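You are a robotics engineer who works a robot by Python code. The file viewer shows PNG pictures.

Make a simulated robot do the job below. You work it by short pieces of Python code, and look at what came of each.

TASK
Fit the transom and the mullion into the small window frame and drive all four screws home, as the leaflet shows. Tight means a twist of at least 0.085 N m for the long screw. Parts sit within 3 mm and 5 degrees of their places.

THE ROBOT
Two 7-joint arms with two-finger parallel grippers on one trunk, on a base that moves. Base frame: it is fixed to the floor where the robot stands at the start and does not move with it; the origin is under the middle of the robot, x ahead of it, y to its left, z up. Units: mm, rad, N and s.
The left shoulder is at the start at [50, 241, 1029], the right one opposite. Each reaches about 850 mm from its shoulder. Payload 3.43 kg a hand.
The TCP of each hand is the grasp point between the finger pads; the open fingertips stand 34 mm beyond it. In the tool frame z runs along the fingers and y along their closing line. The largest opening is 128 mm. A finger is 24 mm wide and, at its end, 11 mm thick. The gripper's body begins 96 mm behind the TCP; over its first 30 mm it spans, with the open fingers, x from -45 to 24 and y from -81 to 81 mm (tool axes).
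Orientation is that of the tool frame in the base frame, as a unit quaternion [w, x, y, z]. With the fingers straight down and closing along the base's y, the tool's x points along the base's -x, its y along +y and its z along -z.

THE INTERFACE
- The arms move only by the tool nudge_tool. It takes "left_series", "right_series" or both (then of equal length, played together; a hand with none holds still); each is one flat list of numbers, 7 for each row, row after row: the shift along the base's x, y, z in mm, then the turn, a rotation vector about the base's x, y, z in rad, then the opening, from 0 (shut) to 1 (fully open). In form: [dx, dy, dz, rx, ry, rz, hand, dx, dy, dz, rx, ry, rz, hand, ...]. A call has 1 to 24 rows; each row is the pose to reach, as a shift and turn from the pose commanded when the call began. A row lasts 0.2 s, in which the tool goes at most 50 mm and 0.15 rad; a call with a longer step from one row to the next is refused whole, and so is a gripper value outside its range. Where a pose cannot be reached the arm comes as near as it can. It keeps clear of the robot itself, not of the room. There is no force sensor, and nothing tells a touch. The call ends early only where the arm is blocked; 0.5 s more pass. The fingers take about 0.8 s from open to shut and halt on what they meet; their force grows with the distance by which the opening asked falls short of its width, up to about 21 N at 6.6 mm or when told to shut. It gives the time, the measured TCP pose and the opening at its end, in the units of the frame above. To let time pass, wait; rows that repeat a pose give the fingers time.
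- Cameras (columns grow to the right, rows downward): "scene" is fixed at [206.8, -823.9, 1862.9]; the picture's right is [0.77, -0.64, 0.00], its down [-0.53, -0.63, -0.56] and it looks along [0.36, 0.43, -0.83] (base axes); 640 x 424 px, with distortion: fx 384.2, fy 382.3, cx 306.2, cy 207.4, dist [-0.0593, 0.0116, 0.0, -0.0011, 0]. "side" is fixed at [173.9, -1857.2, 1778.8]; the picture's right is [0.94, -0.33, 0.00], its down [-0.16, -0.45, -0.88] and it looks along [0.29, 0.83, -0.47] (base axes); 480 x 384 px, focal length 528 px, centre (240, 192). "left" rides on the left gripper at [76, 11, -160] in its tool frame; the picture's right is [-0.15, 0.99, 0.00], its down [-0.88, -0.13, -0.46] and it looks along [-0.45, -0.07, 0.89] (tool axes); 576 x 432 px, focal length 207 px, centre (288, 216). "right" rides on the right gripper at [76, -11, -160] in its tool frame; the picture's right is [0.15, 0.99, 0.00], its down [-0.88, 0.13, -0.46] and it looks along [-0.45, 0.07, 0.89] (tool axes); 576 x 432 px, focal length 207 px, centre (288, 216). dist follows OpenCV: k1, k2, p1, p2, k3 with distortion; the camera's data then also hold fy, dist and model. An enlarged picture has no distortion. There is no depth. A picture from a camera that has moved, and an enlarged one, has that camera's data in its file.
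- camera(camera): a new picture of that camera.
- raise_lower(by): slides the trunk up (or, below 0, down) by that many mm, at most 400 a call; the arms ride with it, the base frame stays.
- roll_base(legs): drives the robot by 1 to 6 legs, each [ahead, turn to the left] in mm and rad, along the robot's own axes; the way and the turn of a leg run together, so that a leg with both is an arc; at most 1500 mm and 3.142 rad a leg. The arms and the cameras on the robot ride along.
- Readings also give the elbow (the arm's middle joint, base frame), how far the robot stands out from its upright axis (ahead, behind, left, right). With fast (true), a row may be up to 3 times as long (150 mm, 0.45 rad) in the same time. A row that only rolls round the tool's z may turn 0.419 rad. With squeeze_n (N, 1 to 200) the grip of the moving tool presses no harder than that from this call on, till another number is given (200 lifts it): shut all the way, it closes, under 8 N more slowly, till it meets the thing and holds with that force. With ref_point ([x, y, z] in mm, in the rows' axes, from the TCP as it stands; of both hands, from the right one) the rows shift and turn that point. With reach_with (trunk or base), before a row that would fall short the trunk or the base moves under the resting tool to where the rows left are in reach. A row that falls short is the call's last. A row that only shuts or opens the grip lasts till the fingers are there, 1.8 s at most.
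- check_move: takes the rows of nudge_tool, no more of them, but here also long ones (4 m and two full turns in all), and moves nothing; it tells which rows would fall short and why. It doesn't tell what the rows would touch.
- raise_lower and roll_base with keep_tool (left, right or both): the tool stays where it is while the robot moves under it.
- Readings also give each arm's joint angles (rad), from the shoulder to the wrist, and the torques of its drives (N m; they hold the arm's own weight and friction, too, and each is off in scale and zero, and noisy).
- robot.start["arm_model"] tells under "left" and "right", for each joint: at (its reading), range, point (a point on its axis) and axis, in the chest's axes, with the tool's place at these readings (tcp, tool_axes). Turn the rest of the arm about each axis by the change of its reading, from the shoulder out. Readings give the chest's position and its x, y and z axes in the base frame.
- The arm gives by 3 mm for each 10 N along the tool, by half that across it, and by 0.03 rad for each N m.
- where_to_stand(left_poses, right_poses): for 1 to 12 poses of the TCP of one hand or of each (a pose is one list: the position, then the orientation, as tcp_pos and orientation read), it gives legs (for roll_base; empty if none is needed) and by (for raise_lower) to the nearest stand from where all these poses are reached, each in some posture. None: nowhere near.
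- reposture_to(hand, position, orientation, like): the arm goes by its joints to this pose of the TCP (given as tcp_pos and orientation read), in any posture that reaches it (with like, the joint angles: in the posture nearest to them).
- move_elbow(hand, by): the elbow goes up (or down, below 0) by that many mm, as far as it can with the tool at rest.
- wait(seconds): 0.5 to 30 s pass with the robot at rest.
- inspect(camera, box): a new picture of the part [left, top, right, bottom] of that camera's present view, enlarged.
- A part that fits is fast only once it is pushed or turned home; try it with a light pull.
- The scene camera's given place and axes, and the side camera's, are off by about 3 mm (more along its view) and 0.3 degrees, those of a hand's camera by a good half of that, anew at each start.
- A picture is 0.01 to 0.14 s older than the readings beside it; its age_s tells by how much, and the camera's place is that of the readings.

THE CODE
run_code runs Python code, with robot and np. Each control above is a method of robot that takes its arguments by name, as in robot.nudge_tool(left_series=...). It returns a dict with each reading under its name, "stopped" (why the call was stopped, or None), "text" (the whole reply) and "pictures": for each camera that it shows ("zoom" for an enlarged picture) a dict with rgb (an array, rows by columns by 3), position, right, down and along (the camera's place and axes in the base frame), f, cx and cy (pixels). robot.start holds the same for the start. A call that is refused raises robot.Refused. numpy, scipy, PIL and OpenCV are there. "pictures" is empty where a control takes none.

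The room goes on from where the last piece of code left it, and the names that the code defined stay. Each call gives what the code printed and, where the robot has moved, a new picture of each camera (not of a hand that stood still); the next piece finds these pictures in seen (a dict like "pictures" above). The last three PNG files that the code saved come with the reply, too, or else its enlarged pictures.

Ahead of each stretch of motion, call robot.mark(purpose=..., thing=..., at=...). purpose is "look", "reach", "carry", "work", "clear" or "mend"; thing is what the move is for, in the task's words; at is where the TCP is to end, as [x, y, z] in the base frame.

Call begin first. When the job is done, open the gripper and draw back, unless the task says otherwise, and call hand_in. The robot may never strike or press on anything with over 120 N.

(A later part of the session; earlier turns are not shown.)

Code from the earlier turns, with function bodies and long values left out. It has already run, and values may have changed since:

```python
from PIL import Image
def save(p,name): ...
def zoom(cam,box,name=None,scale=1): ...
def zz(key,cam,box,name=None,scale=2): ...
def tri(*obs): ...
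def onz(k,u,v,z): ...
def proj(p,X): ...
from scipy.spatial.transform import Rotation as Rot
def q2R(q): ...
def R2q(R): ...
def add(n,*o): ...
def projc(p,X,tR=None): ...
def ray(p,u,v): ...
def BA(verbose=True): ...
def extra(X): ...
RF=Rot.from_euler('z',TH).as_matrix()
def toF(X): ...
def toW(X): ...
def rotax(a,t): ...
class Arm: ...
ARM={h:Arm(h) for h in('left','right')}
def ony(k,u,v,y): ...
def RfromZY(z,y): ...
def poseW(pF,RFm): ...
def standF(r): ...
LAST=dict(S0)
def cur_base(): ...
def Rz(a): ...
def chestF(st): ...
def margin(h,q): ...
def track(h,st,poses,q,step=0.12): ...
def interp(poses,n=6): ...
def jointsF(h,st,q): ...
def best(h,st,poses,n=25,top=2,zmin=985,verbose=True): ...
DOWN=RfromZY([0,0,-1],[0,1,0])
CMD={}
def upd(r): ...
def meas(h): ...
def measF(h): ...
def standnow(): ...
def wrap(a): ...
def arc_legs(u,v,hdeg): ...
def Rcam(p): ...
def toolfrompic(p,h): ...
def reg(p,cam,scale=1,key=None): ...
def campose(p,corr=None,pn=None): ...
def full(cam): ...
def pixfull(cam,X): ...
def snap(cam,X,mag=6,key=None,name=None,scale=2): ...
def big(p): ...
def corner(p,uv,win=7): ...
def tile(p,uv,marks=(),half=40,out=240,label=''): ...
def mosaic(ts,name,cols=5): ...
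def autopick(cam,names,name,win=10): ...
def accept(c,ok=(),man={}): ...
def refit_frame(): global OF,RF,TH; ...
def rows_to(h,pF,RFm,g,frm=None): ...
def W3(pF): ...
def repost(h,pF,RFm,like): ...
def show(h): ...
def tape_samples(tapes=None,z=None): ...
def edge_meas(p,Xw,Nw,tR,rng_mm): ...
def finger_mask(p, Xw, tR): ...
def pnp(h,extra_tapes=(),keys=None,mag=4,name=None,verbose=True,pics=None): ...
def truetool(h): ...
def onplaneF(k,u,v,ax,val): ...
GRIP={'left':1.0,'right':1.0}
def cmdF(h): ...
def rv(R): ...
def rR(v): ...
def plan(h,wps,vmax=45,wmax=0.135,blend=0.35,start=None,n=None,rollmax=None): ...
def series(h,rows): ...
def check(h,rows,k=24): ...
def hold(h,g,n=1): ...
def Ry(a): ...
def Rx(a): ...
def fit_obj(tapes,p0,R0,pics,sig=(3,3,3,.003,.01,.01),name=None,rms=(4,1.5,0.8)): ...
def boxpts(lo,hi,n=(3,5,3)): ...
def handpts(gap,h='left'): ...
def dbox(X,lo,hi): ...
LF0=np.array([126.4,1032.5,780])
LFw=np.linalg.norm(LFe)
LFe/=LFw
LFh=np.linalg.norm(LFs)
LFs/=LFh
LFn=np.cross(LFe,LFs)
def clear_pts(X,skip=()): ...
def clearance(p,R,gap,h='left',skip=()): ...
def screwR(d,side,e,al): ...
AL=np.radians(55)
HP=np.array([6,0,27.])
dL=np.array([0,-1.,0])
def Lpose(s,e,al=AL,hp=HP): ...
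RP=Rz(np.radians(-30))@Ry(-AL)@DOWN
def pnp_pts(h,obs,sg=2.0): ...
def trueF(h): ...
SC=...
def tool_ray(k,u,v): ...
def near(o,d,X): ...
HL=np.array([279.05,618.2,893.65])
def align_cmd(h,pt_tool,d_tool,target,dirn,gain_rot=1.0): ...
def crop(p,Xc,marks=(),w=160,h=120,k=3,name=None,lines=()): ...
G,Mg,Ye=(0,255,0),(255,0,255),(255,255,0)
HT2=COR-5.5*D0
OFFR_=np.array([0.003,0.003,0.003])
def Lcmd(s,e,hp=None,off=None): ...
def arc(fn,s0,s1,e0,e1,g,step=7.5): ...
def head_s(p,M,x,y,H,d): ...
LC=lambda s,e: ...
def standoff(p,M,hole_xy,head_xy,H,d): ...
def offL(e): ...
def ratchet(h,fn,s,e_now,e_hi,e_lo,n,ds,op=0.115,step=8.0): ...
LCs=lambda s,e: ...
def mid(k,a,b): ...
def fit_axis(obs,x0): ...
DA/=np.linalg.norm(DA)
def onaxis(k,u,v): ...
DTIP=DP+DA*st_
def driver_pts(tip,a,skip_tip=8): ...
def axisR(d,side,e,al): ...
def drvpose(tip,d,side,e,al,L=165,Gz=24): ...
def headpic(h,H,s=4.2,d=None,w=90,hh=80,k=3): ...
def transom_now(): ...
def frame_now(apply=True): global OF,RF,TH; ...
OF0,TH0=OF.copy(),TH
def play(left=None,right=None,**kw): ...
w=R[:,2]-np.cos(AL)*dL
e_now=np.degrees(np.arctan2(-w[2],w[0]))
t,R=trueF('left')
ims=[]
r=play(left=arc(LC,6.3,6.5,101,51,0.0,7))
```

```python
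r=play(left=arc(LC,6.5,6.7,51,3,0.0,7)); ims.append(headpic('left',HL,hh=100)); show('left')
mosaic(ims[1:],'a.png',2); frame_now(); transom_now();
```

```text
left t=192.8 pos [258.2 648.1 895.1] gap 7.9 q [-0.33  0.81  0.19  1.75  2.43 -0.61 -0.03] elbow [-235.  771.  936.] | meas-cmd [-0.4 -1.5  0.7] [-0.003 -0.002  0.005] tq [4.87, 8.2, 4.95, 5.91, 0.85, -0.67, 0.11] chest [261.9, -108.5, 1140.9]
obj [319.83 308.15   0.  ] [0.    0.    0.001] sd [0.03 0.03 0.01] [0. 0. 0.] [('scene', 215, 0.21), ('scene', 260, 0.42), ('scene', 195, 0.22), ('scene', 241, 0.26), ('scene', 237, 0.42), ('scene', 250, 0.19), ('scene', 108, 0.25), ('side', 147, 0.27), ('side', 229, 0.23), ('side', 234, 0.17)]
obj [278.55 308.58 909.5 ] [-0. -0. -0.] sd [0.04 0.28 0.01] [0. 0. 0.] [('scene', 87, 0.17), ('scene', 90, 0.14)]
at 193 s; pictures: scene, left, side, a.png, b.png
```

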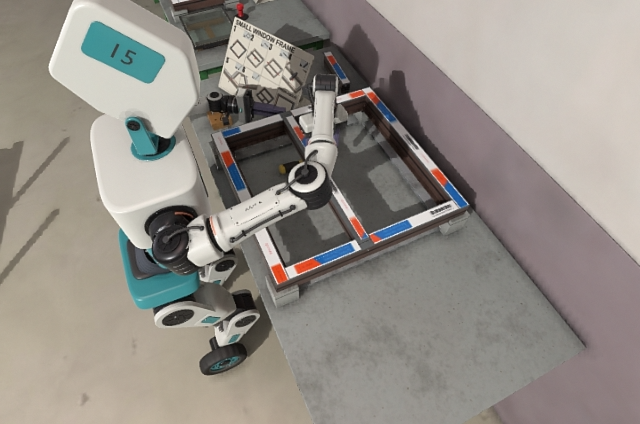

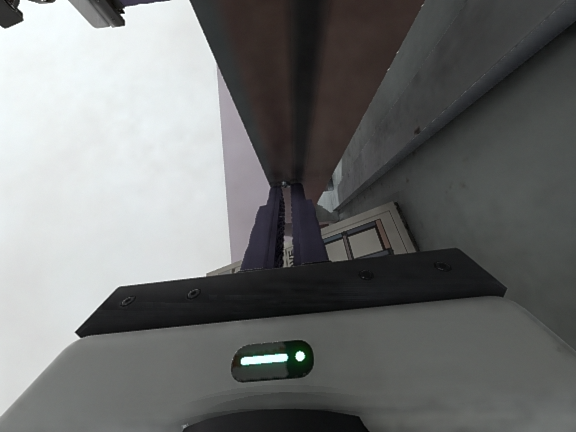

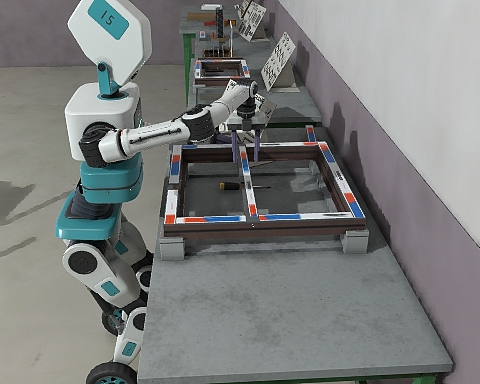

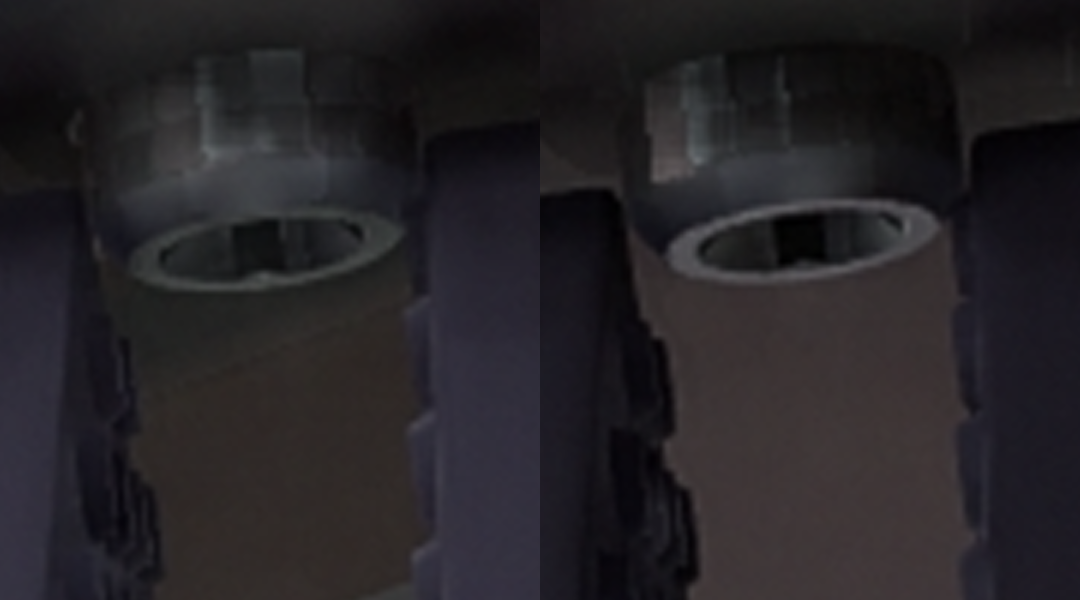

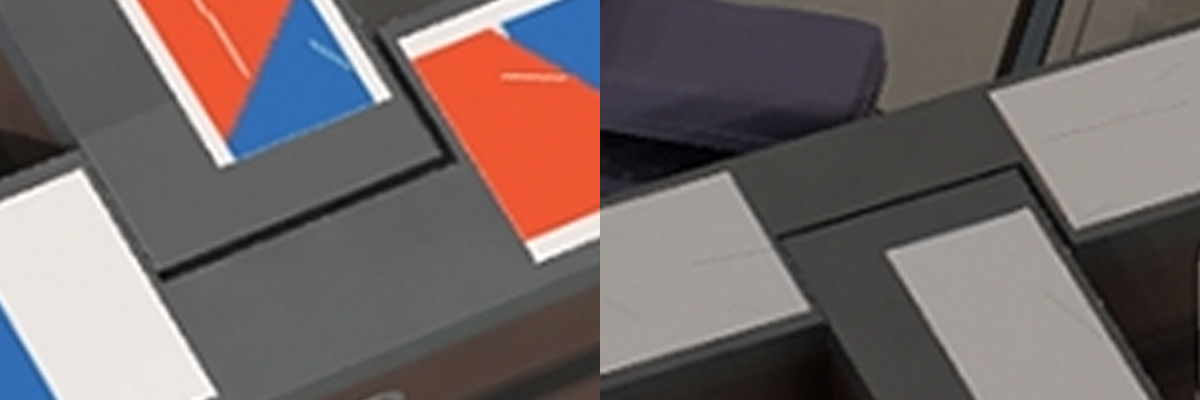

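```python
ims=[]
r=play(left=[(*LC(6.7,3),0.115)]+arc(LC,6.7,6.2,3,85,0.115,8)+[(*LC(6.2,85),0.0)]); ims.append(headpic('left',HL,hh=100))
r=play(left=arc(LC,6.2,6.7,85,15,0.0,8)); ims.append(headpic('left',HL,hh=100)); show('left')
mosaic(ims,'a.png',2); transom_now();
```

```text
left t=199.6 pos [258.2 648.5 899.1] gap 7.8 q [-0.42  1.15  0.1   1.84  2.64 -0.4   0.1 ] elbow [-215.  828. 1018.] | meas-cmd [-1.1 -1.2  0.4] [-0.008 -0.001  0.01 ] tq [4.38, 9.32, 6.0, 4.7, 0.54, -0.69, 0.07] chest [262.3, -108.7, 1140.9]
obj [278.49 308.79 909.5 ] [-0. -0. -0.] sd [0.04 0.28 0.01] [0. 0. 0.] [('scene', 87, 0.17), ('scene', 92, 0.14)]
at 200 s; pictures: scene, left, side, a.png, b.png
```

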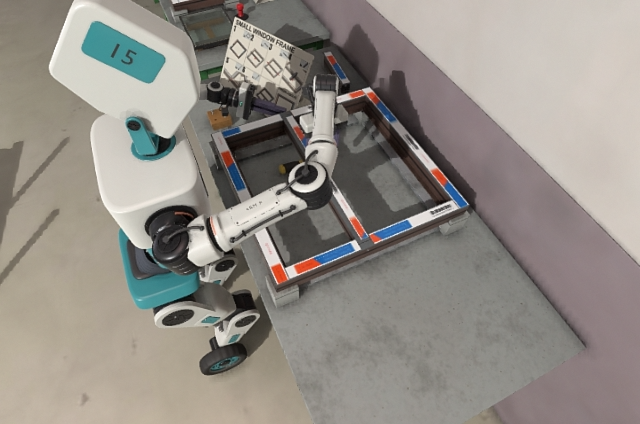

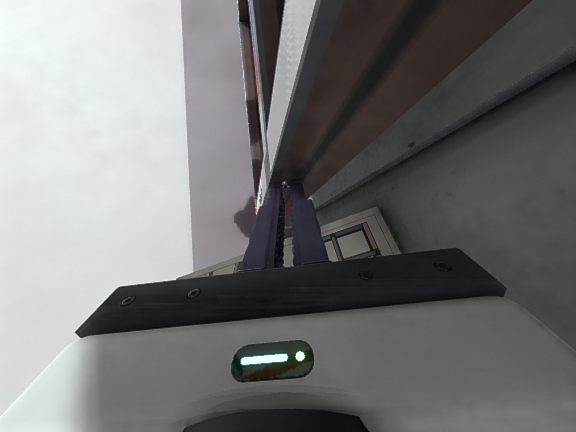

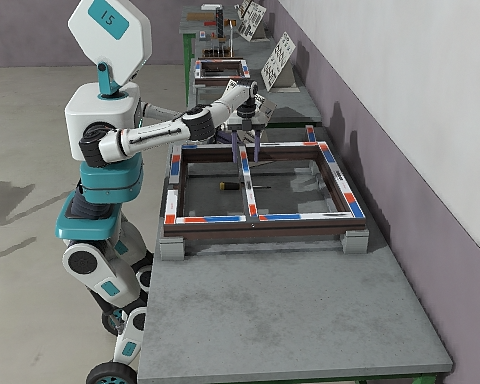

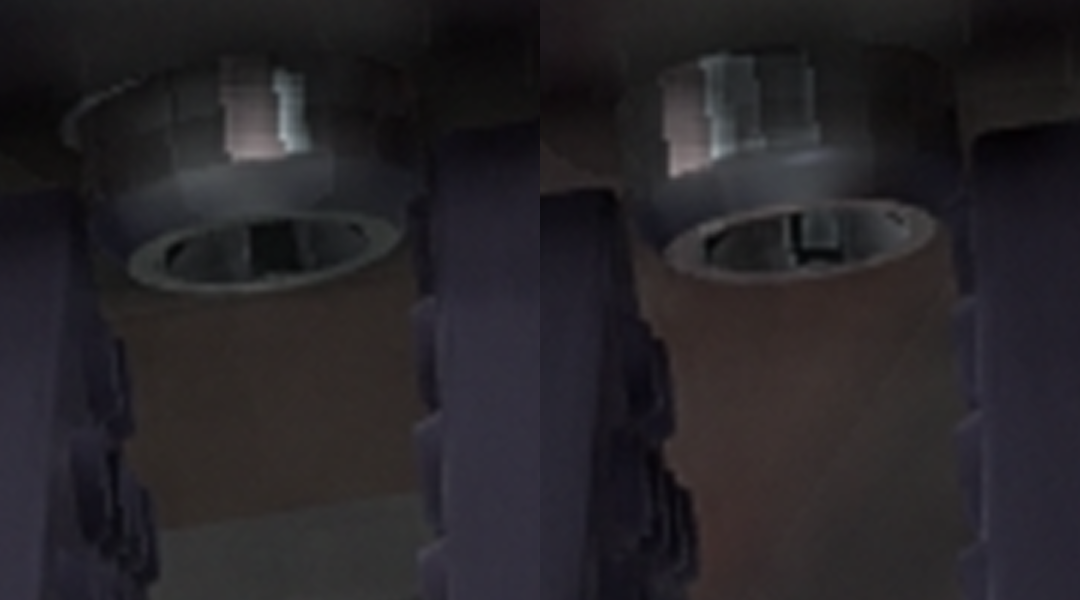

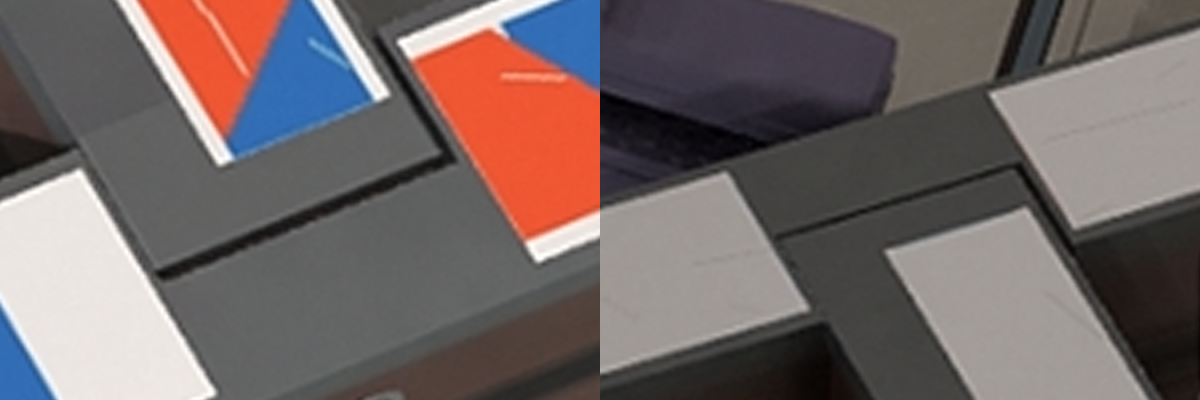

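```python
ims=[]
r=play(left=[(*LC(6.7,15),0.115)]+arc(LC,6.7,6.1,15,85,0.115,8)+[(*LC(6.1,85),0.0)]); ims.append(headpic('left',HL,hh=100))
r=play(left=arc(LC,6.1,6.5,85,25,0.0,8)); ims.append(headpic('left',HL,hh=100)); show('left')
mosaic(ims,'a.png',2); transom_now();
pd=snap('side',toW([279,25,905]),6,'da'); crop(pd,[279,15,905],w=130,h=90,k=3,name='c.png');
```

```text
left t=205.9 pos [260.7 648.  902.4] gap 7.5 q [-0.46  1.34  0.12  1.88  2.52 -0.36  0.46] elbow [-197.  844. 1069.] | meas-cmd [ 0.2 -1.5  0.3] [-0.003  0.005  0.011] tq [6.41, 9.15, 6.56, 3.62, 0.62, -0.48, 0.17] chest [262.6, -109.1, 1138.4]
obj [278.64 308.67 909.5 ] [-0.    -0.    -0.001] sd [0.04 0.28 0.01] [0. 0. 0.] [('scene', 87, 0.17), ('scene', 89, 0.13)]
at 206 s; pictures: scene, left, side, a.png, b.png, c.png
```

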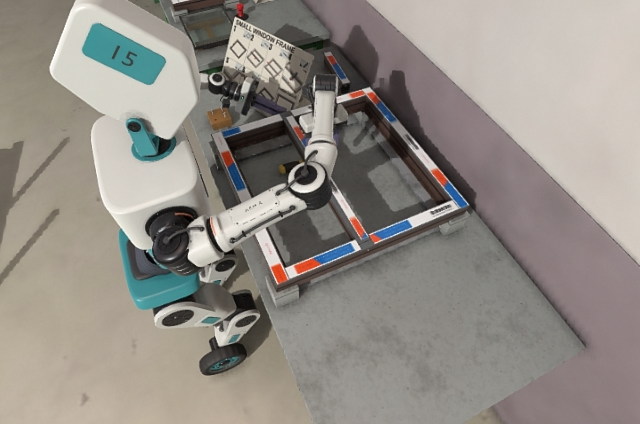

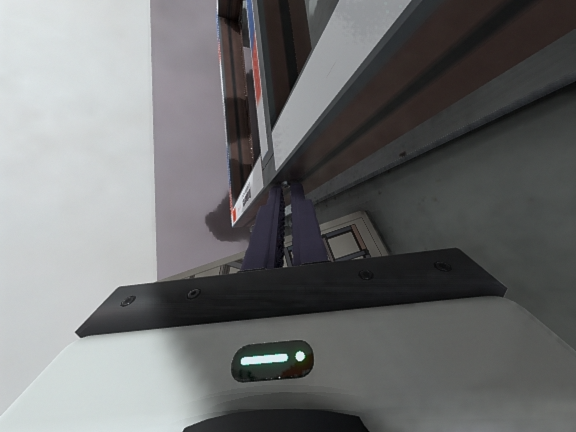

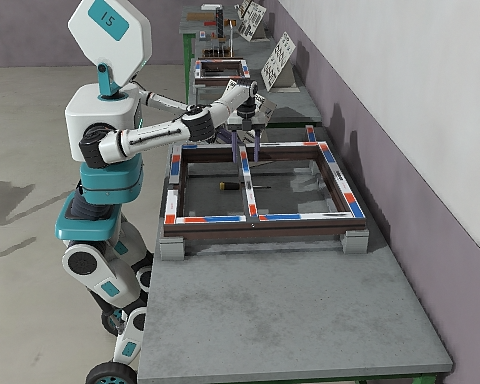

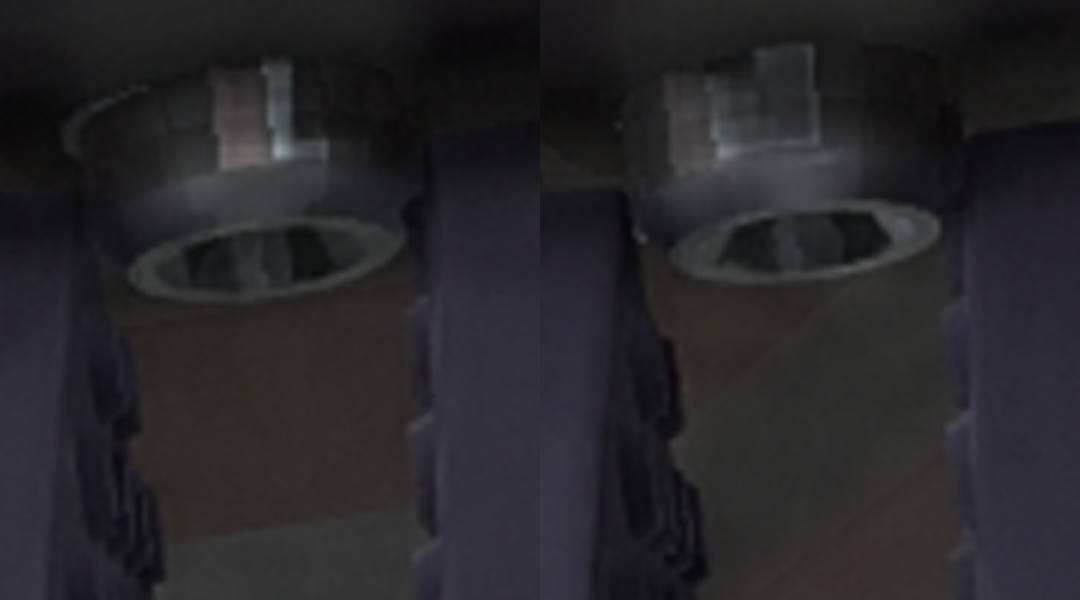

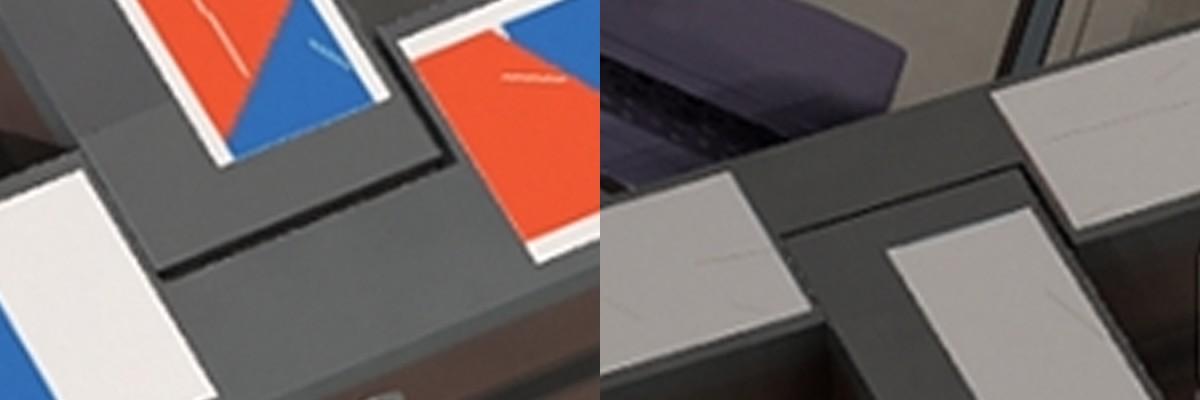

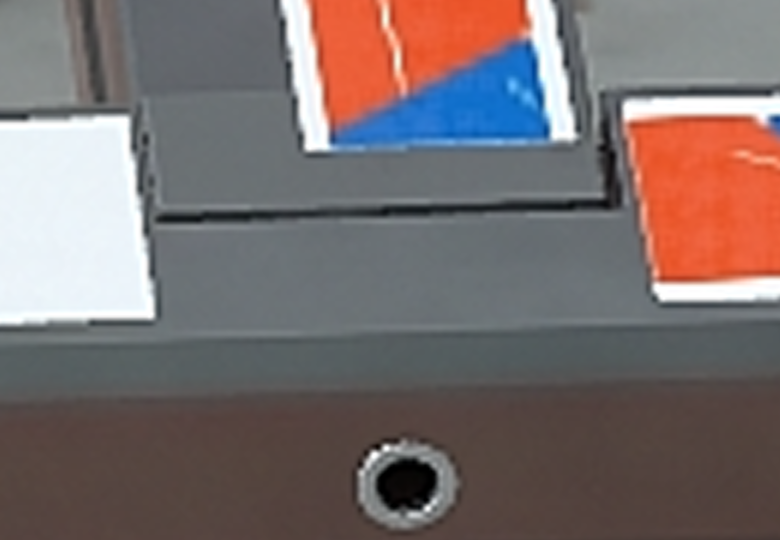

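```python
ims=[]
r=play(left=[(*LC(6.5,25),0.115)]+arc(LC,6.5,6.1,25,95,0.115,8))
r=play(left=[(*LC(6.1,95),0.0)],squeeze_n=5); ims.append(headpic('left',HL,hh=100,k=2)); print(LAST['left_finger_gap'])
r=play(left=arc(LC,6.1,6.1,95,77,0.0,6),squeeze_n=5); ims.append(headpic('left',HL,hh=100,k=2)); show('left')
mosaic(ims,'a.png',2)
```

```text
8.6
left t=210.9 pos [274.1 648.3 913.9] gap 7.8 q [ 0.77  1.08 -0.55  1.48  1.76 -1.48  1.71] elbow [ -62.  812. 1040.] | meas-cmd [-0.4 -0.9  0.5] [ 0.003 -0.005  0.008] tq [11.11, 6.0, 5.98, 3.82, 1.5, 0.09, 0.13] chest [263.7, -109.6, 1140.1]
at 211 s; pictures: scene, left, side, a.png
```

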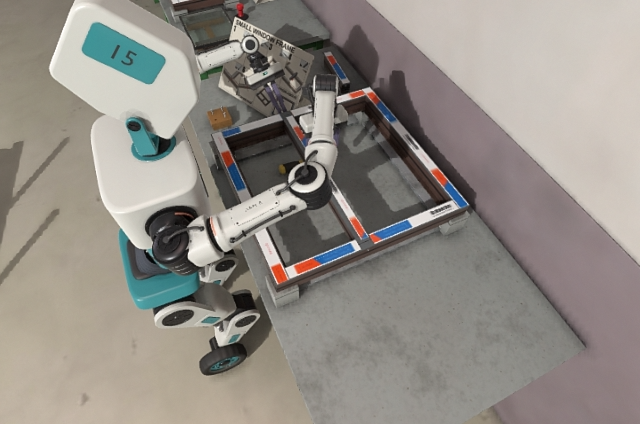

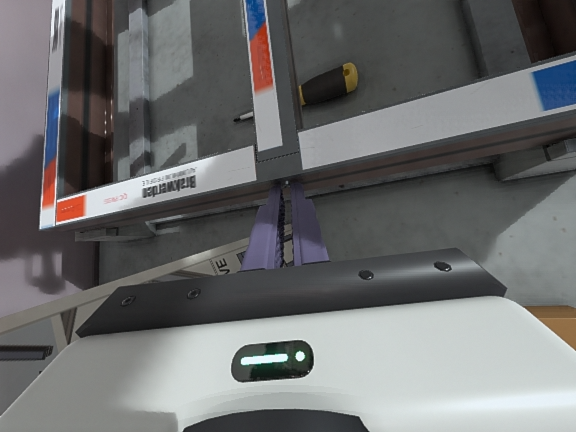

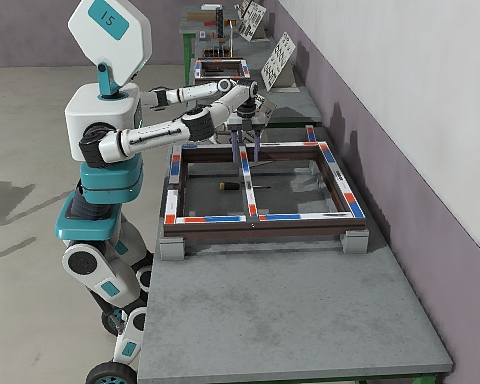

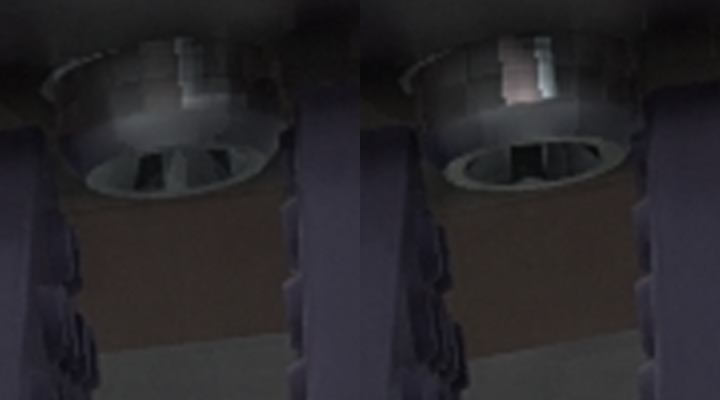

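```python
r=play(left=[(*LC(6.1,77),0.0)]*2+arc(LC,6.1,6.1,77,59,0.0,6),squeeze_n=12); ims.append(headpic('left',HL,hh=100,k=2)); print(LAST['left_finger_gap'])
r=play(left=[(*LC(6.1,59),0.0)]*2+arc(LC,6.1,6.4,59,9,0.0,7),squeeze_n=200); ims.append(headpic('left',HL,hh=100,k=2)); show('left')
mosaic(ims[1:],'a.png',3)
```

```text
7.8
left t=214.9 pos [257.3 648.9 897. ] gap 7.8 q [-0.35  0.88  0.21  1.81  2.32 -0.56  0.19] elbow [-232.  784.  949.] | meas-cmd [-1.5 -0.4  0.4] [-0.004 -0.009  0.002] tq [5.21, 8.59, 4.97, 5.53, 0.72, -0.29, 0.16] chest [261.1, -108.5, 1138.1]
at 215 s; pictures: scene, left, side, a.png
```

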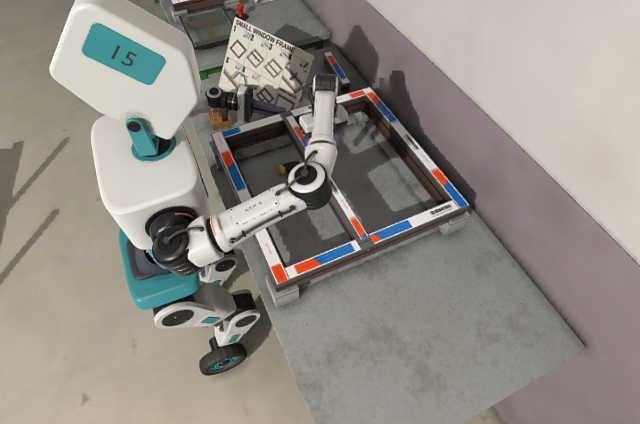

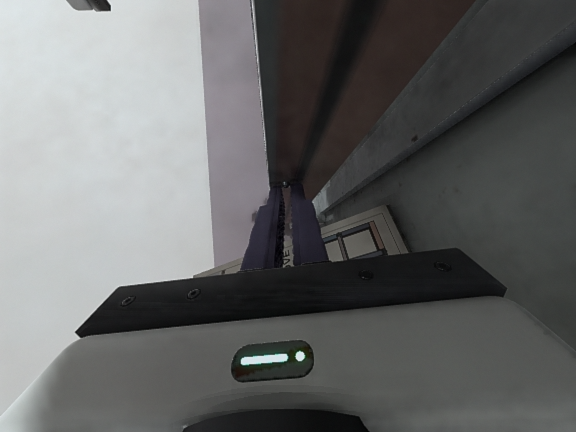

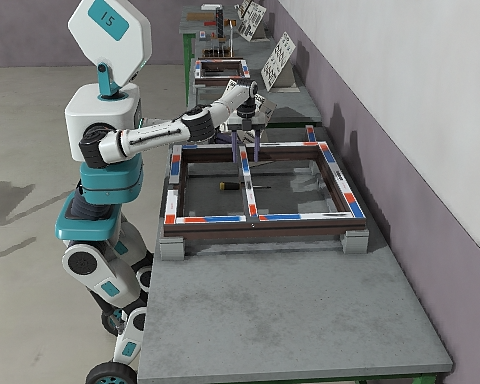

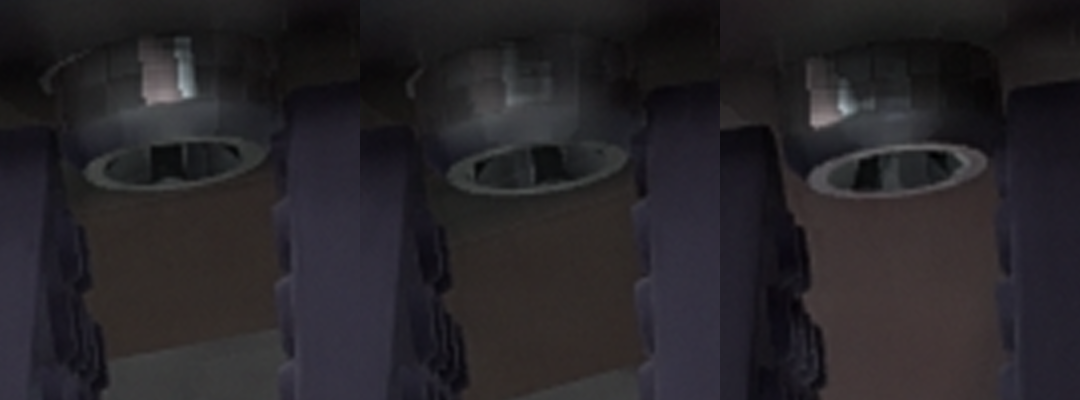

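```python
def fromF0(X):  # static things were measured in the first frame coordinates
    return toF(np.asarray(X,float)@Rz(TH0).T+OF0)
ALD=68; aD=np.array([np.sin(np.radians(ALD)),0,np.cos(np.radians(ALD))]); GZ=24.0; LD=165
dtip=fromF0(DTIP+[0,0.2,-0.3])
RD=axisR(DA,[0,1,0],np.pi/2,np.radians(ALD)); PD=dtip-RD@(np.array([0,0,GZ])+LD*aD); print(PD,RD,clearance(PD,RD,58,'right'))
rowsR=plan('right',[(PD-RD[:,2]*175,RD,0.45),(PD-RD[:,2]*60,RD,0.45)],vmax=35,wmax=0.13)
heada=fromF0(SC['a'])-[0,0,2.0]; PG=heada-RP@HP
p,Rc=cmdF('left')
rowsL=[(p,Rc,0.125)]+plan('left',[(p+[-15,22,12],Rc,0.16),([110,790,925],rR(0.6*rv(RP@Rc.T))@Rc,0.16),(PG+[0,0,28],RP,0.16)],start=(p,Rc,0.125),vmax=30,wmax=0.13)
print([clearance(a,b,20) for a,b,g in rowsL[::2]]); print([clearance(a,b,58,'right') for a,b,g in rowsR[::2]]); print(len(rowsL),len(rowsR))
check('left',rowsL); check('right',rowsR+[(PD,RD,0.45)])
Image.fromarray(np.zeros((8,8,3),np.uint8)).save('a.png')
```

```text
[220.169 456.429 816.835] [[ 0.946 -0.009  0.324]
 [-0.008 -1.    -0.003]
 [ 0.324  0.    -0.946]] ((0.8, 'table'), (36.2, 'T'))
[((2.4, 'L'), (26.6, 'L')), ((23.6, 'L'), (25.0, 'block')), ((51.8, 'L'), (28.9, 'block')), ((77.6, 'L'), (36.7, 'block')), ((67.5, 'block'), (53.7, 'block')), ((51.8, 'block'), (61.9, 'block')), ((36.0, 'block'), (54.9, 'block')), ((22.9, 'block'), (47.2, 'block')), ((17.2, 'block'), (42.1, 'block'))]
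[((61.5, 'T'), (103.4, 'T')), ((58.6, 'T'), (100.6, 'T')), ((55.1, 'T'), (96.8, 'T')), ((52.6, 'T'), (94.3, 'T')), ((54.8, 'T'), (96.3, 'T')), ((63.1, 'T'), (102.4, 'T')), ((76.9, 'T'), (112.2, 'L')), ((55.8, 'T'), (77.8, 'T')), ((37.7, 'T'), (51.2, 'T'))]
17 18
check left every row is in reach
check right every row is in reach
at 215 s; pictures: scene, side, a.png
```

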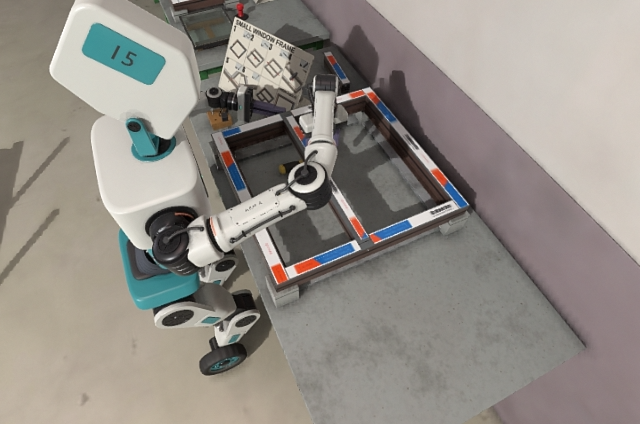

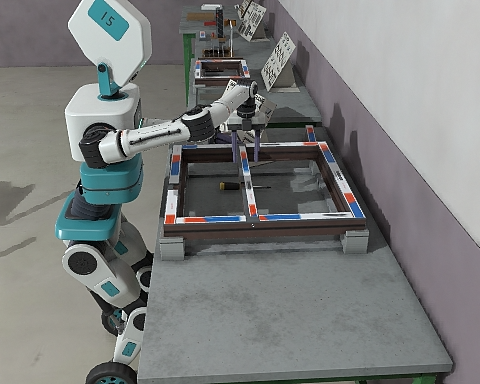

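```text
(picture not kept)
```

```python
robot.mark(purpose='reach',thing='screw and screwdriver',at=W3(PG))
r=play(left=rowsL,right=rowsR); show('left'); show('right')
pnp('right')
snap('left',toW(heada+[10,-15,0]),4,'la','a.png')
pr=snap('right',toW([260,455,795]),2,'ra'); crop(pr,[270,455,795],[(dtip,G),(dtip-DA*205,G),(dtip-DA*165,Mg)],w=300,h=330,k=1,name='b.png');
for n in 'abd': print(n,projc('la',toW(fromF0(SC[n]))))
```

```text
left t=218.8 pos [ 32.8 835.9 885.6] gap 19.7 q [-0.85  0.63  1.17  1.79  1.92 -1.37 -1.18] elbow [-359.  743.  977.] | meas-cmd [-0.5 -2.1  1.6] [-0.004  0.007 -0.003] tq [-2.51, 7.68, 5.37, 3.2, 0.99, 0.25, 0.14] chest [261.2, -109.1, 1139.2]
right t=218.8 pos [198.9 457.7 872.7] gap 57.7 q [ 1.75 -0.3  -1.9   1.34 -1.65  1.27  1.69] elbow [ 104.  174. 1188.] | meas-cmd [-1.8  1.1 -0.9] [-0.002 -0.003  0.   ] tq [12.73, 1.76, 5.7, -1.93, -0.41, -0.16, -0.03] chest [261.2, -109.1, 1139.2]
pnp right N 112 med 0.24 pn [0.09 2.09 0.2 ] [-0.003  0.004  0.004] sd [0.11 0.1  0.22] [0.001 0.001 0.001]
   true [199.15 457.46 874.46] true-meas [ 0.22 -0.26  1.76] [-0.002  0.003  0.002] true-cmd [-1.55  0.83  0.87] [-0.004  0.001  0.002]
a [625.351 389.447]
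b [793.119 461.033]
d [568.189 534.637]
at 219 s; pictures: scene, right, left, side, a.png, b.png
```

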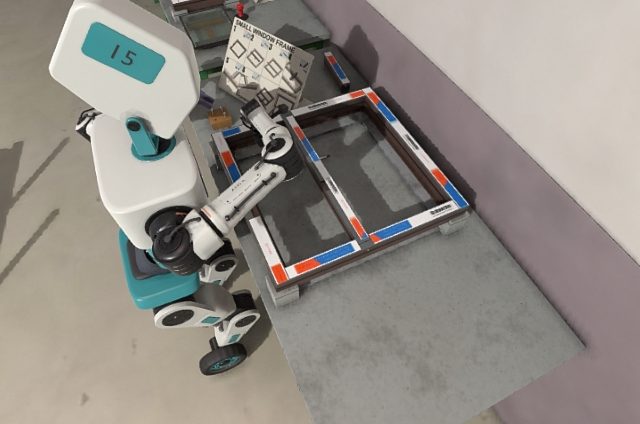

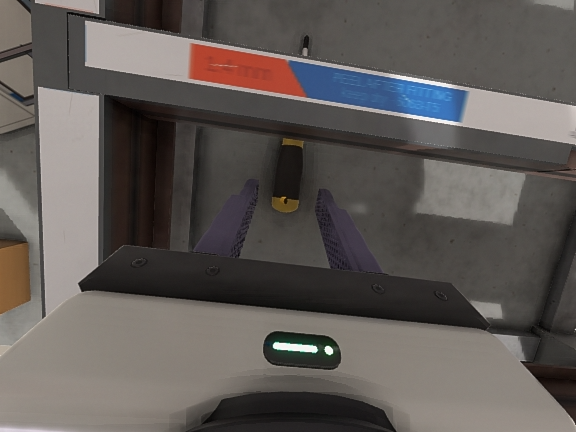

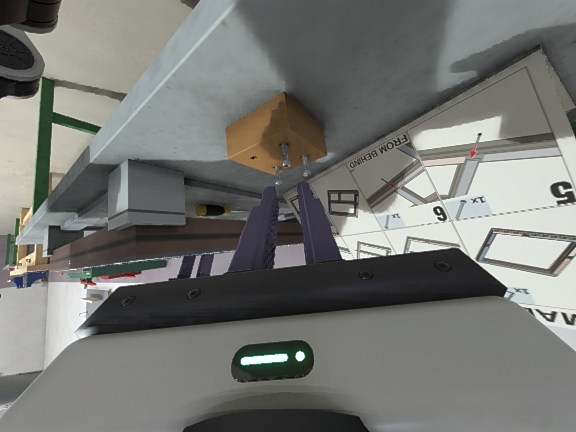

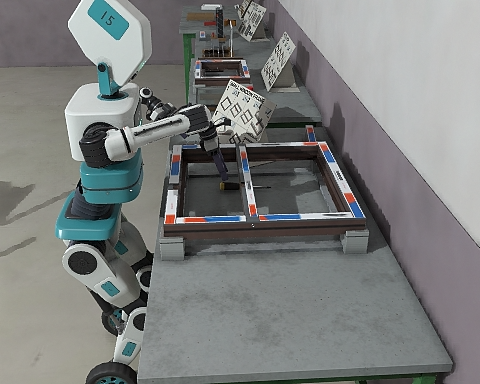

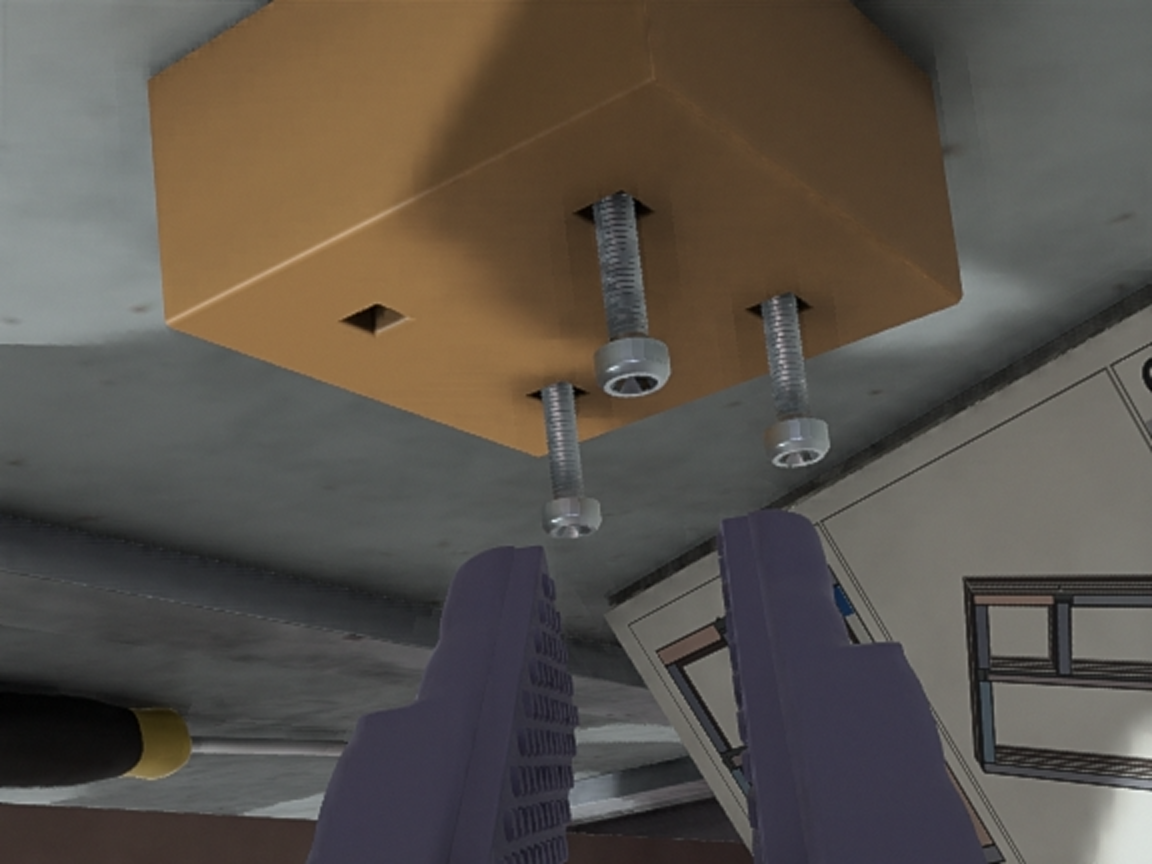

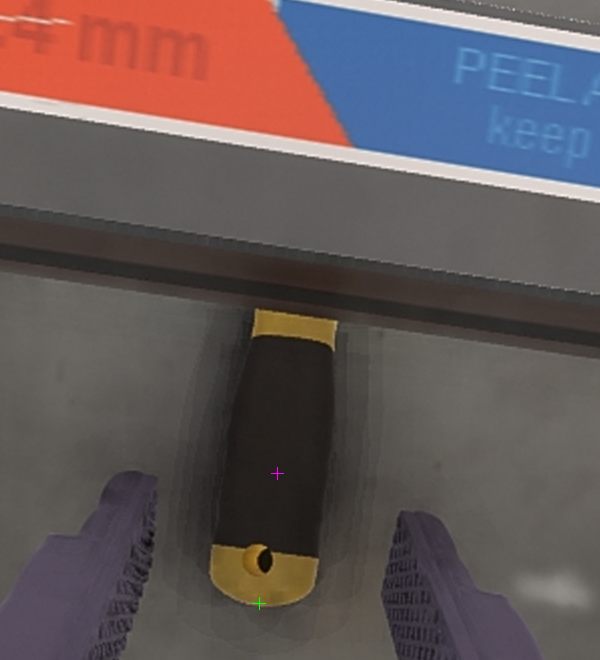

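```python
BK={'c0':[30,768.8,814.8],'c1':[109.2,768.8,814.8],'c2':[30,848,814.8],'c3':[109.2,848,814.8],'hc':[49.3,788.3,814.8]}
pnp_pts('left',[('la',633,384,fromF0(SC['a'])),('la',797,457,fromF0(SC['b'])),('la',572,531,fromF0(SC['d'])),('la',166,326,fromF0(BK['c0'])),('la',655,78,fromF0(BK['c2'])),('la',961,299,fromF0(BK['c3'])),('la',377,319,fromF0(BK['hc']))])
t,R=trueF('left'); p,Rc=cmdF('left'); pg=p+(heada-R@HP-t); print(pg-p)
rowsL=plan('left',[(pg+[0,0,12],Rc,0.16),(pg,Rc,0.16)],vmax=10,n=5)+[(pg,Rc,0.0)]
pdc=PD-np.array([-1.5,0.8,0.3]); RDc=rR([0.004,-0.001,-0.002])@RD
rowsR=plan('right',[(pdc,RDc,0.45)],vmax=18,n=5)+[(pdc,RDc,0.0)]
r=play(left=rowsL,right=rowsR); show('left'); show('right')
a=headpic('left',heada,hh=130,w=130,k=2)
pr=snap('right',toW([240,455,795]),3,'ra'); b=crop(pr,[235,455,795],[(dtip-DA*205,G),(dtip-DA*165,Mg)],w=260,h=260,k=1)[0]; mosaic([a,b],'a.png',2)
```

```text
res [-2.7  1.8 -0.   0.6  0.   0.8  1.5 -2.  -0.1  0.6  2.2  0.2 -0.7 -1.9] pn [-0.736 -0.28   0.504  0.002 -0.001  0.   ]
true [ 30.95 837.52 884.63] true-meas [-1.89  1.59 -0.97] true-cmd [-2.38 -0.55  0.63] [-0.004  0.006 -0.004]
[  2.552   0.696 -28.559]
left t=221.1 pos [ 35.5 839.2 856. ] gap 8.3 q [-0.81  0.61  1.09  1.74  1.88 -1.34 -1.26] elbow [-354.  735.  971.] | meas-cmd [-0.4  0.5  0.6] [-0.005  0.008 -0.001] tq [-1.98, 7.45, 5.18, 3.91, 0.99, 0.23, 0.09] chest [262.3, -108.5, 1145.4]
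right t=221.1 pos [221.4 455.1 817.6] gap 32.8 q [ 1.59 -0.32 -1.96  1.22 -1.77  1.21  1.64] elbow [ 107.  177. 1140.] | meas-cmd [-0.2 -0.5  1.1] [-0.004 -0.001  0.003] tq [13.06, -0.64, 5.63, -1.55, -0.31, -0.09, -0.05] chest [262.3, -108.5, 1145.4]
at 221 s; pictures: scene, right, left, side, a.png
```

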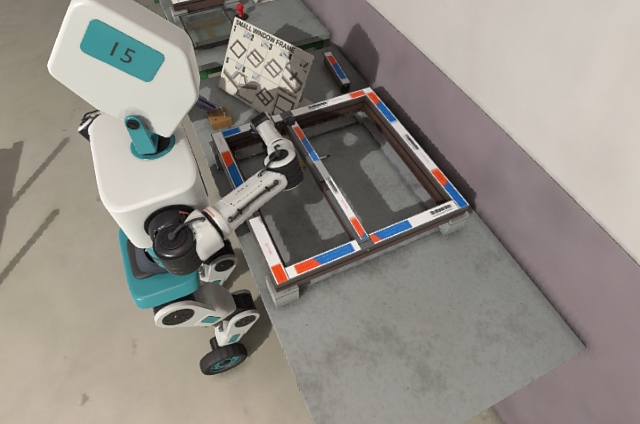

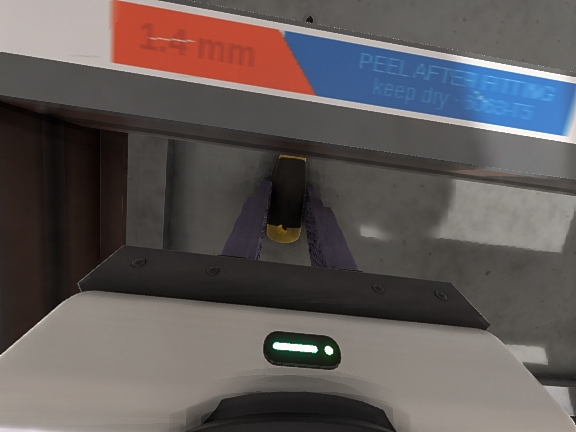

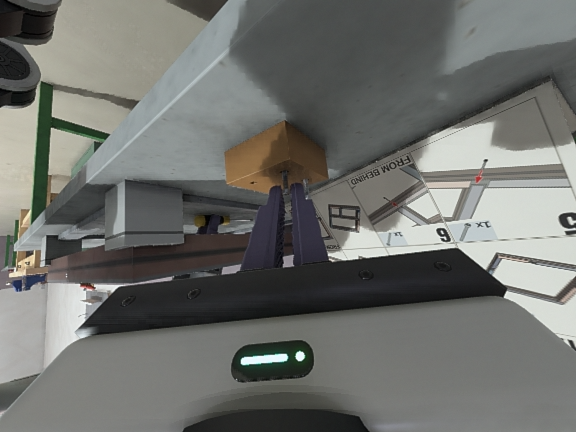

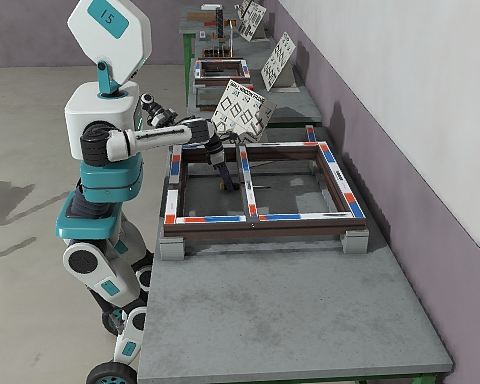

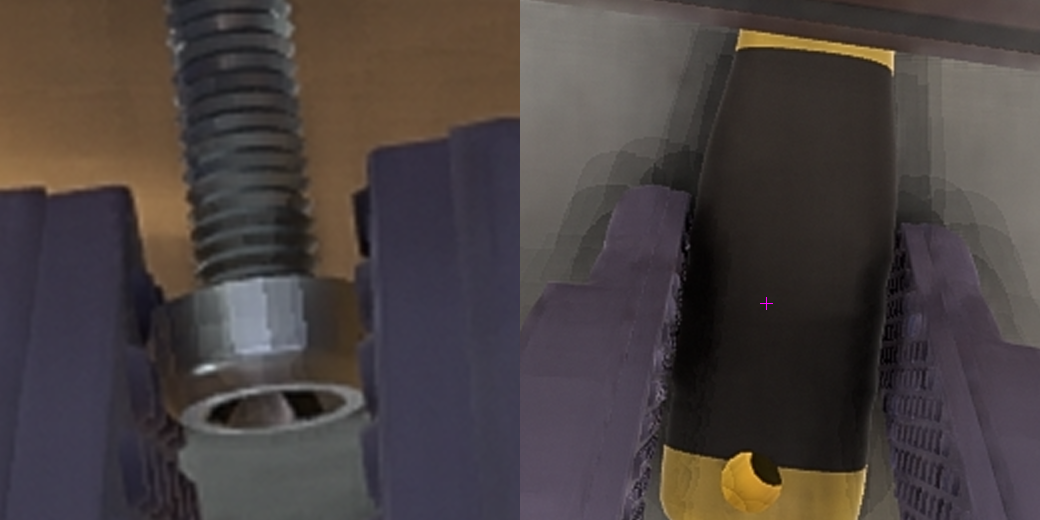

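```python
PSI=np.radians(np.arange(0,360,5.0))
def ik_all(h,pc,Rr):
    """all postures for a tool pose in chest axes: arrays [branch(4), swivel, 7], elbow [swivel,3]"""
    s=1 if h=='left' else -1; S=np.array([50,s*241.1,0]); Wv=pc-236*Rr[:,2]-S; D=np.linalg.norm(Wv)
    E0=np.array([20,0,-310.]); f0=np.array([-20,0,-300.]); l1,l2=np.linalg.norm(E0),np.linalg.norm(f0)
    c=(D*D-l1*l1-l2*l2)/(2*l1*l2)
    if c>1: return None
    q4=np.arccos(max(c,-1))+np.arctan2(20,310)+np.arctan2(20,300); R4=Ry(-q4); w0=E0+R4@f0
    n=Wv/D; a=np.cross(n,[0,0,1.]); a/=np.linalg.norm(a); b=np.cross(n,a); n0=w0/np.linalg.norm(w0); a0=np.array([0,1.,0]); B0=np.stack([n0,a0,np.cross(n0,a0)],1)
    aa=np.cos(PSI)[:,None]*a+np.sin(PSI)[:,None]*b; Rs=np.stack([np.broadcast_to(n,aa.shape),aa,np.cross(n,aa)],2)@B0.T
    e=Rot.from_matrix(Rs).as_euler('YXZ'); sh=[np.stack([-e[:,0],s*e[:,1],s*e[:,2]],1),np.stack([-e[:,0]+np.pi,np.pi-s*e[:,1],s*e[:,2]+np.pi],1)]
    Rw=np.transpose(Rs@R4,(0,2,1))@Rr@DOWN.T; e=Rot.from_matrix(Rw).as_euler('ZYZ'); wr=[np.stack([s*e[:,0],-e[:,1],s*e[:,2]],1),np.stack([s*e[:,0]+np.pi,e[:,1],s*e[:,2]+np.pi],1)]
    Q=np.array([np.concatenate([x,np.full((len(PSI),1),q4),y],1) for x in sh for y in wr]); Q=wrap(Q); Q[...,0]=np.where(Q[...,0]<-2.2,Q[...,0]+2*np.pi,Q[...,0])
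    return Q,Rs@E0+S,Wv+S,S
import warnings; warnings.filterwarnings('ignore')
def body_clear(X):  # chest axes
    return np.minimum.reduce([dbox(X,[-150,-150,-370],[150,150,130]),dbox(X,[-150,-110,130],[215,110,450]),dbox(X,[-280,-180,-600],[30,180,-370])])
def arm_score(h,st,p,R):
    c,Rc=chestF(st); o=ik_all(h,Rc.T@(np.asarray(p,float)-c),Rc.T@R)
    if o is None: return None
    Q,E,W,S=o; rg=ARM[h].rg; m=np.minimum(Q-rg[:,0],rg[:,1]-Q); m[...,3]=np.minimum((Q[...,3]-0.25)*0.8,rg[3,1]-Q[...,3]); m=m.min(2)
    m=np.minimum(m,np.abs(Q[...,5])*0.7+0.05)
    X=np.concatenate([E[:,None]*(1-f)+W*f for f in(0,.33,.66,1)]+[E[:,None]*0.6+S*0.4],1); n=X.shape[1]; X=X.reshape(-1,3); XF=X@Rc.T+c
    Y=(XF-LF0)@np.stack([LFe,LFs,LFn],1)
    d=np.minimum.reduce([body_clear(X)-42,dbox(XF,[-40,-490,700],[740,1108,790])-55,dbox(XF,[0,0,780],[640,618,910])-55,dbox(Y,[0,0,-6],[LFw,LFh,0])-50]).reshape(-1,n).min(1)
    return Q,np.minimum(m,d/100+0.05),E@Rc.T+c
def path_score(h,st,poses,q0=None,ret=False):
    val=None; hist=[]
    for p,R in poses:
        o=arm_score(h,st,p,R)
        if o is None: return (-9,None) if ret else -9
        Q=o[0].reshape(-1,7); m=o[1].ravel()
        if val is None:
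            val=m.copy() if q0 is None else np.where(np.abs(Q-np.array(q0)).max(1)<0.3,np.maximum(m,0.3),-9); hist.append((Q,None,o[2]))
        else:
            D=np.abs(Q[:,None]-Qp[None]).max(2); V=np.where(D<0.6,val[None]-0.01*D,-9); j=V.argmax(1); val=np.minimum(V.max(1),m); hist.append((Q,j,o[2]))
        Qp=Q
    if not ret: return round(float(val.max()),2)
    i=int(val.argmax()); out=[]
    for Q,j,E in hist[::-1]:
        out.append((Q[i],E[i%len(PSI)]))
        if j is not None: i=j[i]
    return round(float(val.max()),2),out[::-1]
st=standnow(); c,Rc=chestF(st)
for h in('left','right'):
    p,R=measF(h); Q=ik_all(h,Rc.T@(p-c),Rc.T@R)[0].reshape(-1,7); print(np.abs(Q-LAST[h+'_joint angles']).max(1).min())
HR=np.array([279.1,-1.8,893.75]); dR=np.array([0,1.,0])
def spose(H,d,side,s,e,hp=None):
    R=screwR(d,side,np.radians(e),AL); return H-np.array(d)*s-R@(HT2 if hp is None else hp),R
T1=[spose(HR,dR,[1,0,0],8,e) for e in range(10,131,12)]
T3=[drvpose(HR,dR,[1,0,0],e,ALD) for e in range(10,111,10)]
for v0 in(200,100,0,-100,-200):
    print(v0,[(hd,path_score('left',(-235,v0,hd,1130),T1),path_score('right',(-235,v0,hd,1130),T3)) for hd in(-75,-60,-45,-30,-15,0,15)])
```

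```text
0.035178974560730714
0.010121060906519874
200 [(-75, -0.06, -9), (-60, -9, -9), (-45, -9, -9), (-30, -9, -9), (-15, -9, -9), (0, -9, 0.26), (15, -9, 0.31)]
100 [(-75, -0.09, -9), (-60, -0.04, -9), (-45, -0.16, -9), (-30, -9, -9), (-15, -9, -9), (0, -9, 0.27), (15, -9, 0.13)]
0 [(-75, -0.17, -9), (-60, -0.08, -9), (-45, -0.03, -9), (-30, -0.16, -9), (-15, -9, -9.0), (0, -9, 0.18), (15, -9, -0.0)]
-100 [(-75, -0.22, -9), (-60, -0.18, -9), (-45, -0.11, -9), (-30, -0.04, -9), (-15, -9, -9), (0, -9, 0.21), (15, -9, 0.01)]
-200 [(-75, -0.29, -9), (-60, -0.24, -9), (-45, -0.13, -9), (-30, -0.1, -9), (-15, -0.06, -9), (0, -9, 0.31), (15, -9, 0.16)]
at 221 s; pictures: none, as the robot has not moved
```

```python
def pose_best(h,st,p,R):
    o=arm_score(h,st,p,R); return -9 if o is None else float(o[1].max())
ES=list(range(0,151,10))
def erange(h,st,fn,thr=0.1,es=ES):
    sc=np.array([pose_best(h,st,*fn(e)) for e in es]); ok=sc>thr; bestr=(0,0,0); i=0
    while i<len(es):
        if ok[i]:
            j=i
            while j+1<len(es) and ok[j+1]: j+=1
            if es[j]-es[i]>bestr[0]: bestr=(es[j]-es[i],es[i],es[j])
            i=j
        i+=1
    return bestr
res_=[]
for cz in(1130,1225):
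    for v0 in(200,100,0,-100,-200):
        for hd in(-90,-75,-60,-45,-30,-15,0):
            b=erange('left',(-235,v0,hd,cz),lambda e: spose(HR,dR,[1,0,0],8,e)); res_.append((b[0],b[1:],cz,v0,hd))
res_.sort(reverse=True); print(res_[:30])
```

```text
[(150, (0, 150), 1225, -200, -45), (140, (0, 140), 1225, -200, -30), (130, (20, 150), 1130, 100, -90), (130, (0, 130), 1225, -200, -15), (110, (40, 150), 1225, -100, -60), (110, (30, 140), 1130, 200, -90), (100, (50, 150), 1225, 100, -90), (100, (50, 150), 1225, 0, -75), (100, (40, 140), 1225, 200, -90), (100, (40, 140), 1225, 100, -75), (100, (40, 140), 1225, 0, -60), (100, (40, 140), 1225, -100, -45), (100, (40, 140), 1130, 100, -75), (100, (40, 140), 1130, 0, -60), (100, (30, 130), 1225, 200, -75), (100, (30, 130), 1225, 100, -60), (100, (30, 130), 1130, 0, -45), (100, (30, 130), 1130, -100, -30), (90, (50, 140), 1130, -100, -45), (90, (50, 140), 1130, -200, -30), (90, (40, 130), 1225, 0, -45), (90, (40, 130), 1225, -100, -30), (90, (40, 130), 1130, 100, -60), (90, (30, 120), 1225, 100, -45), (90, (30, 120), 1225, 0, -30), (90, (30, 120), 1130, -200, -15), (90, (20, 110), 1225, -200, 0), (90, (20, 110), 1130, 0, -30), (90, (20, 110), 1130, -100, -15), (90, (20, 110), 1130, -200, 0)]
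at 221 s; pictures: none, as the robot has not moved
```

```python
print('hip corner',tri(('sr',486,528),('dr2',157,215)))
print('hip joint cap',tri(('sr',440,625),('dr2',37,376)))
print('knee cap',tri(('sr',698,535),('dr2',362,508)))
print('thigh label',tri(('sr',563,585),('dr2',183,432)))
print('wheel hub',onz('sr',622,703,100),onz('sr',622,703,120))
print('torso corner',tri(('sr',200,356),('dr1',0,585)))
print('neck',tri(('sr',200,108),('dr1',100,395)))
snap('side',toW([-235,200,650]),2,'dd','a.png');
```

```text
hip corner (array([   8.6, -212.3,  756.1]), [7.8, 7.8])
hip joint cap (array([-110.3, -190.6,  597.5]), [0.5, 0.5])
knee cap (array([ 140.2, -182.6,  365.3]), [1.1, 1.1])
thigh label (array([  -3.2, -194.6,  508.2]), [0.2, 0.2])
wheel hub [ -74.6 -211.5  100. ] [ -71.4 -218.5  120. ]
torso corner (array([ -41.7, -154. , 1109.1]), [1.2, 1.2])
neck (array([  53.9,  -50. , 1222. ]), [0.6, 0.6])
at 221 s; pictures: a.png
```

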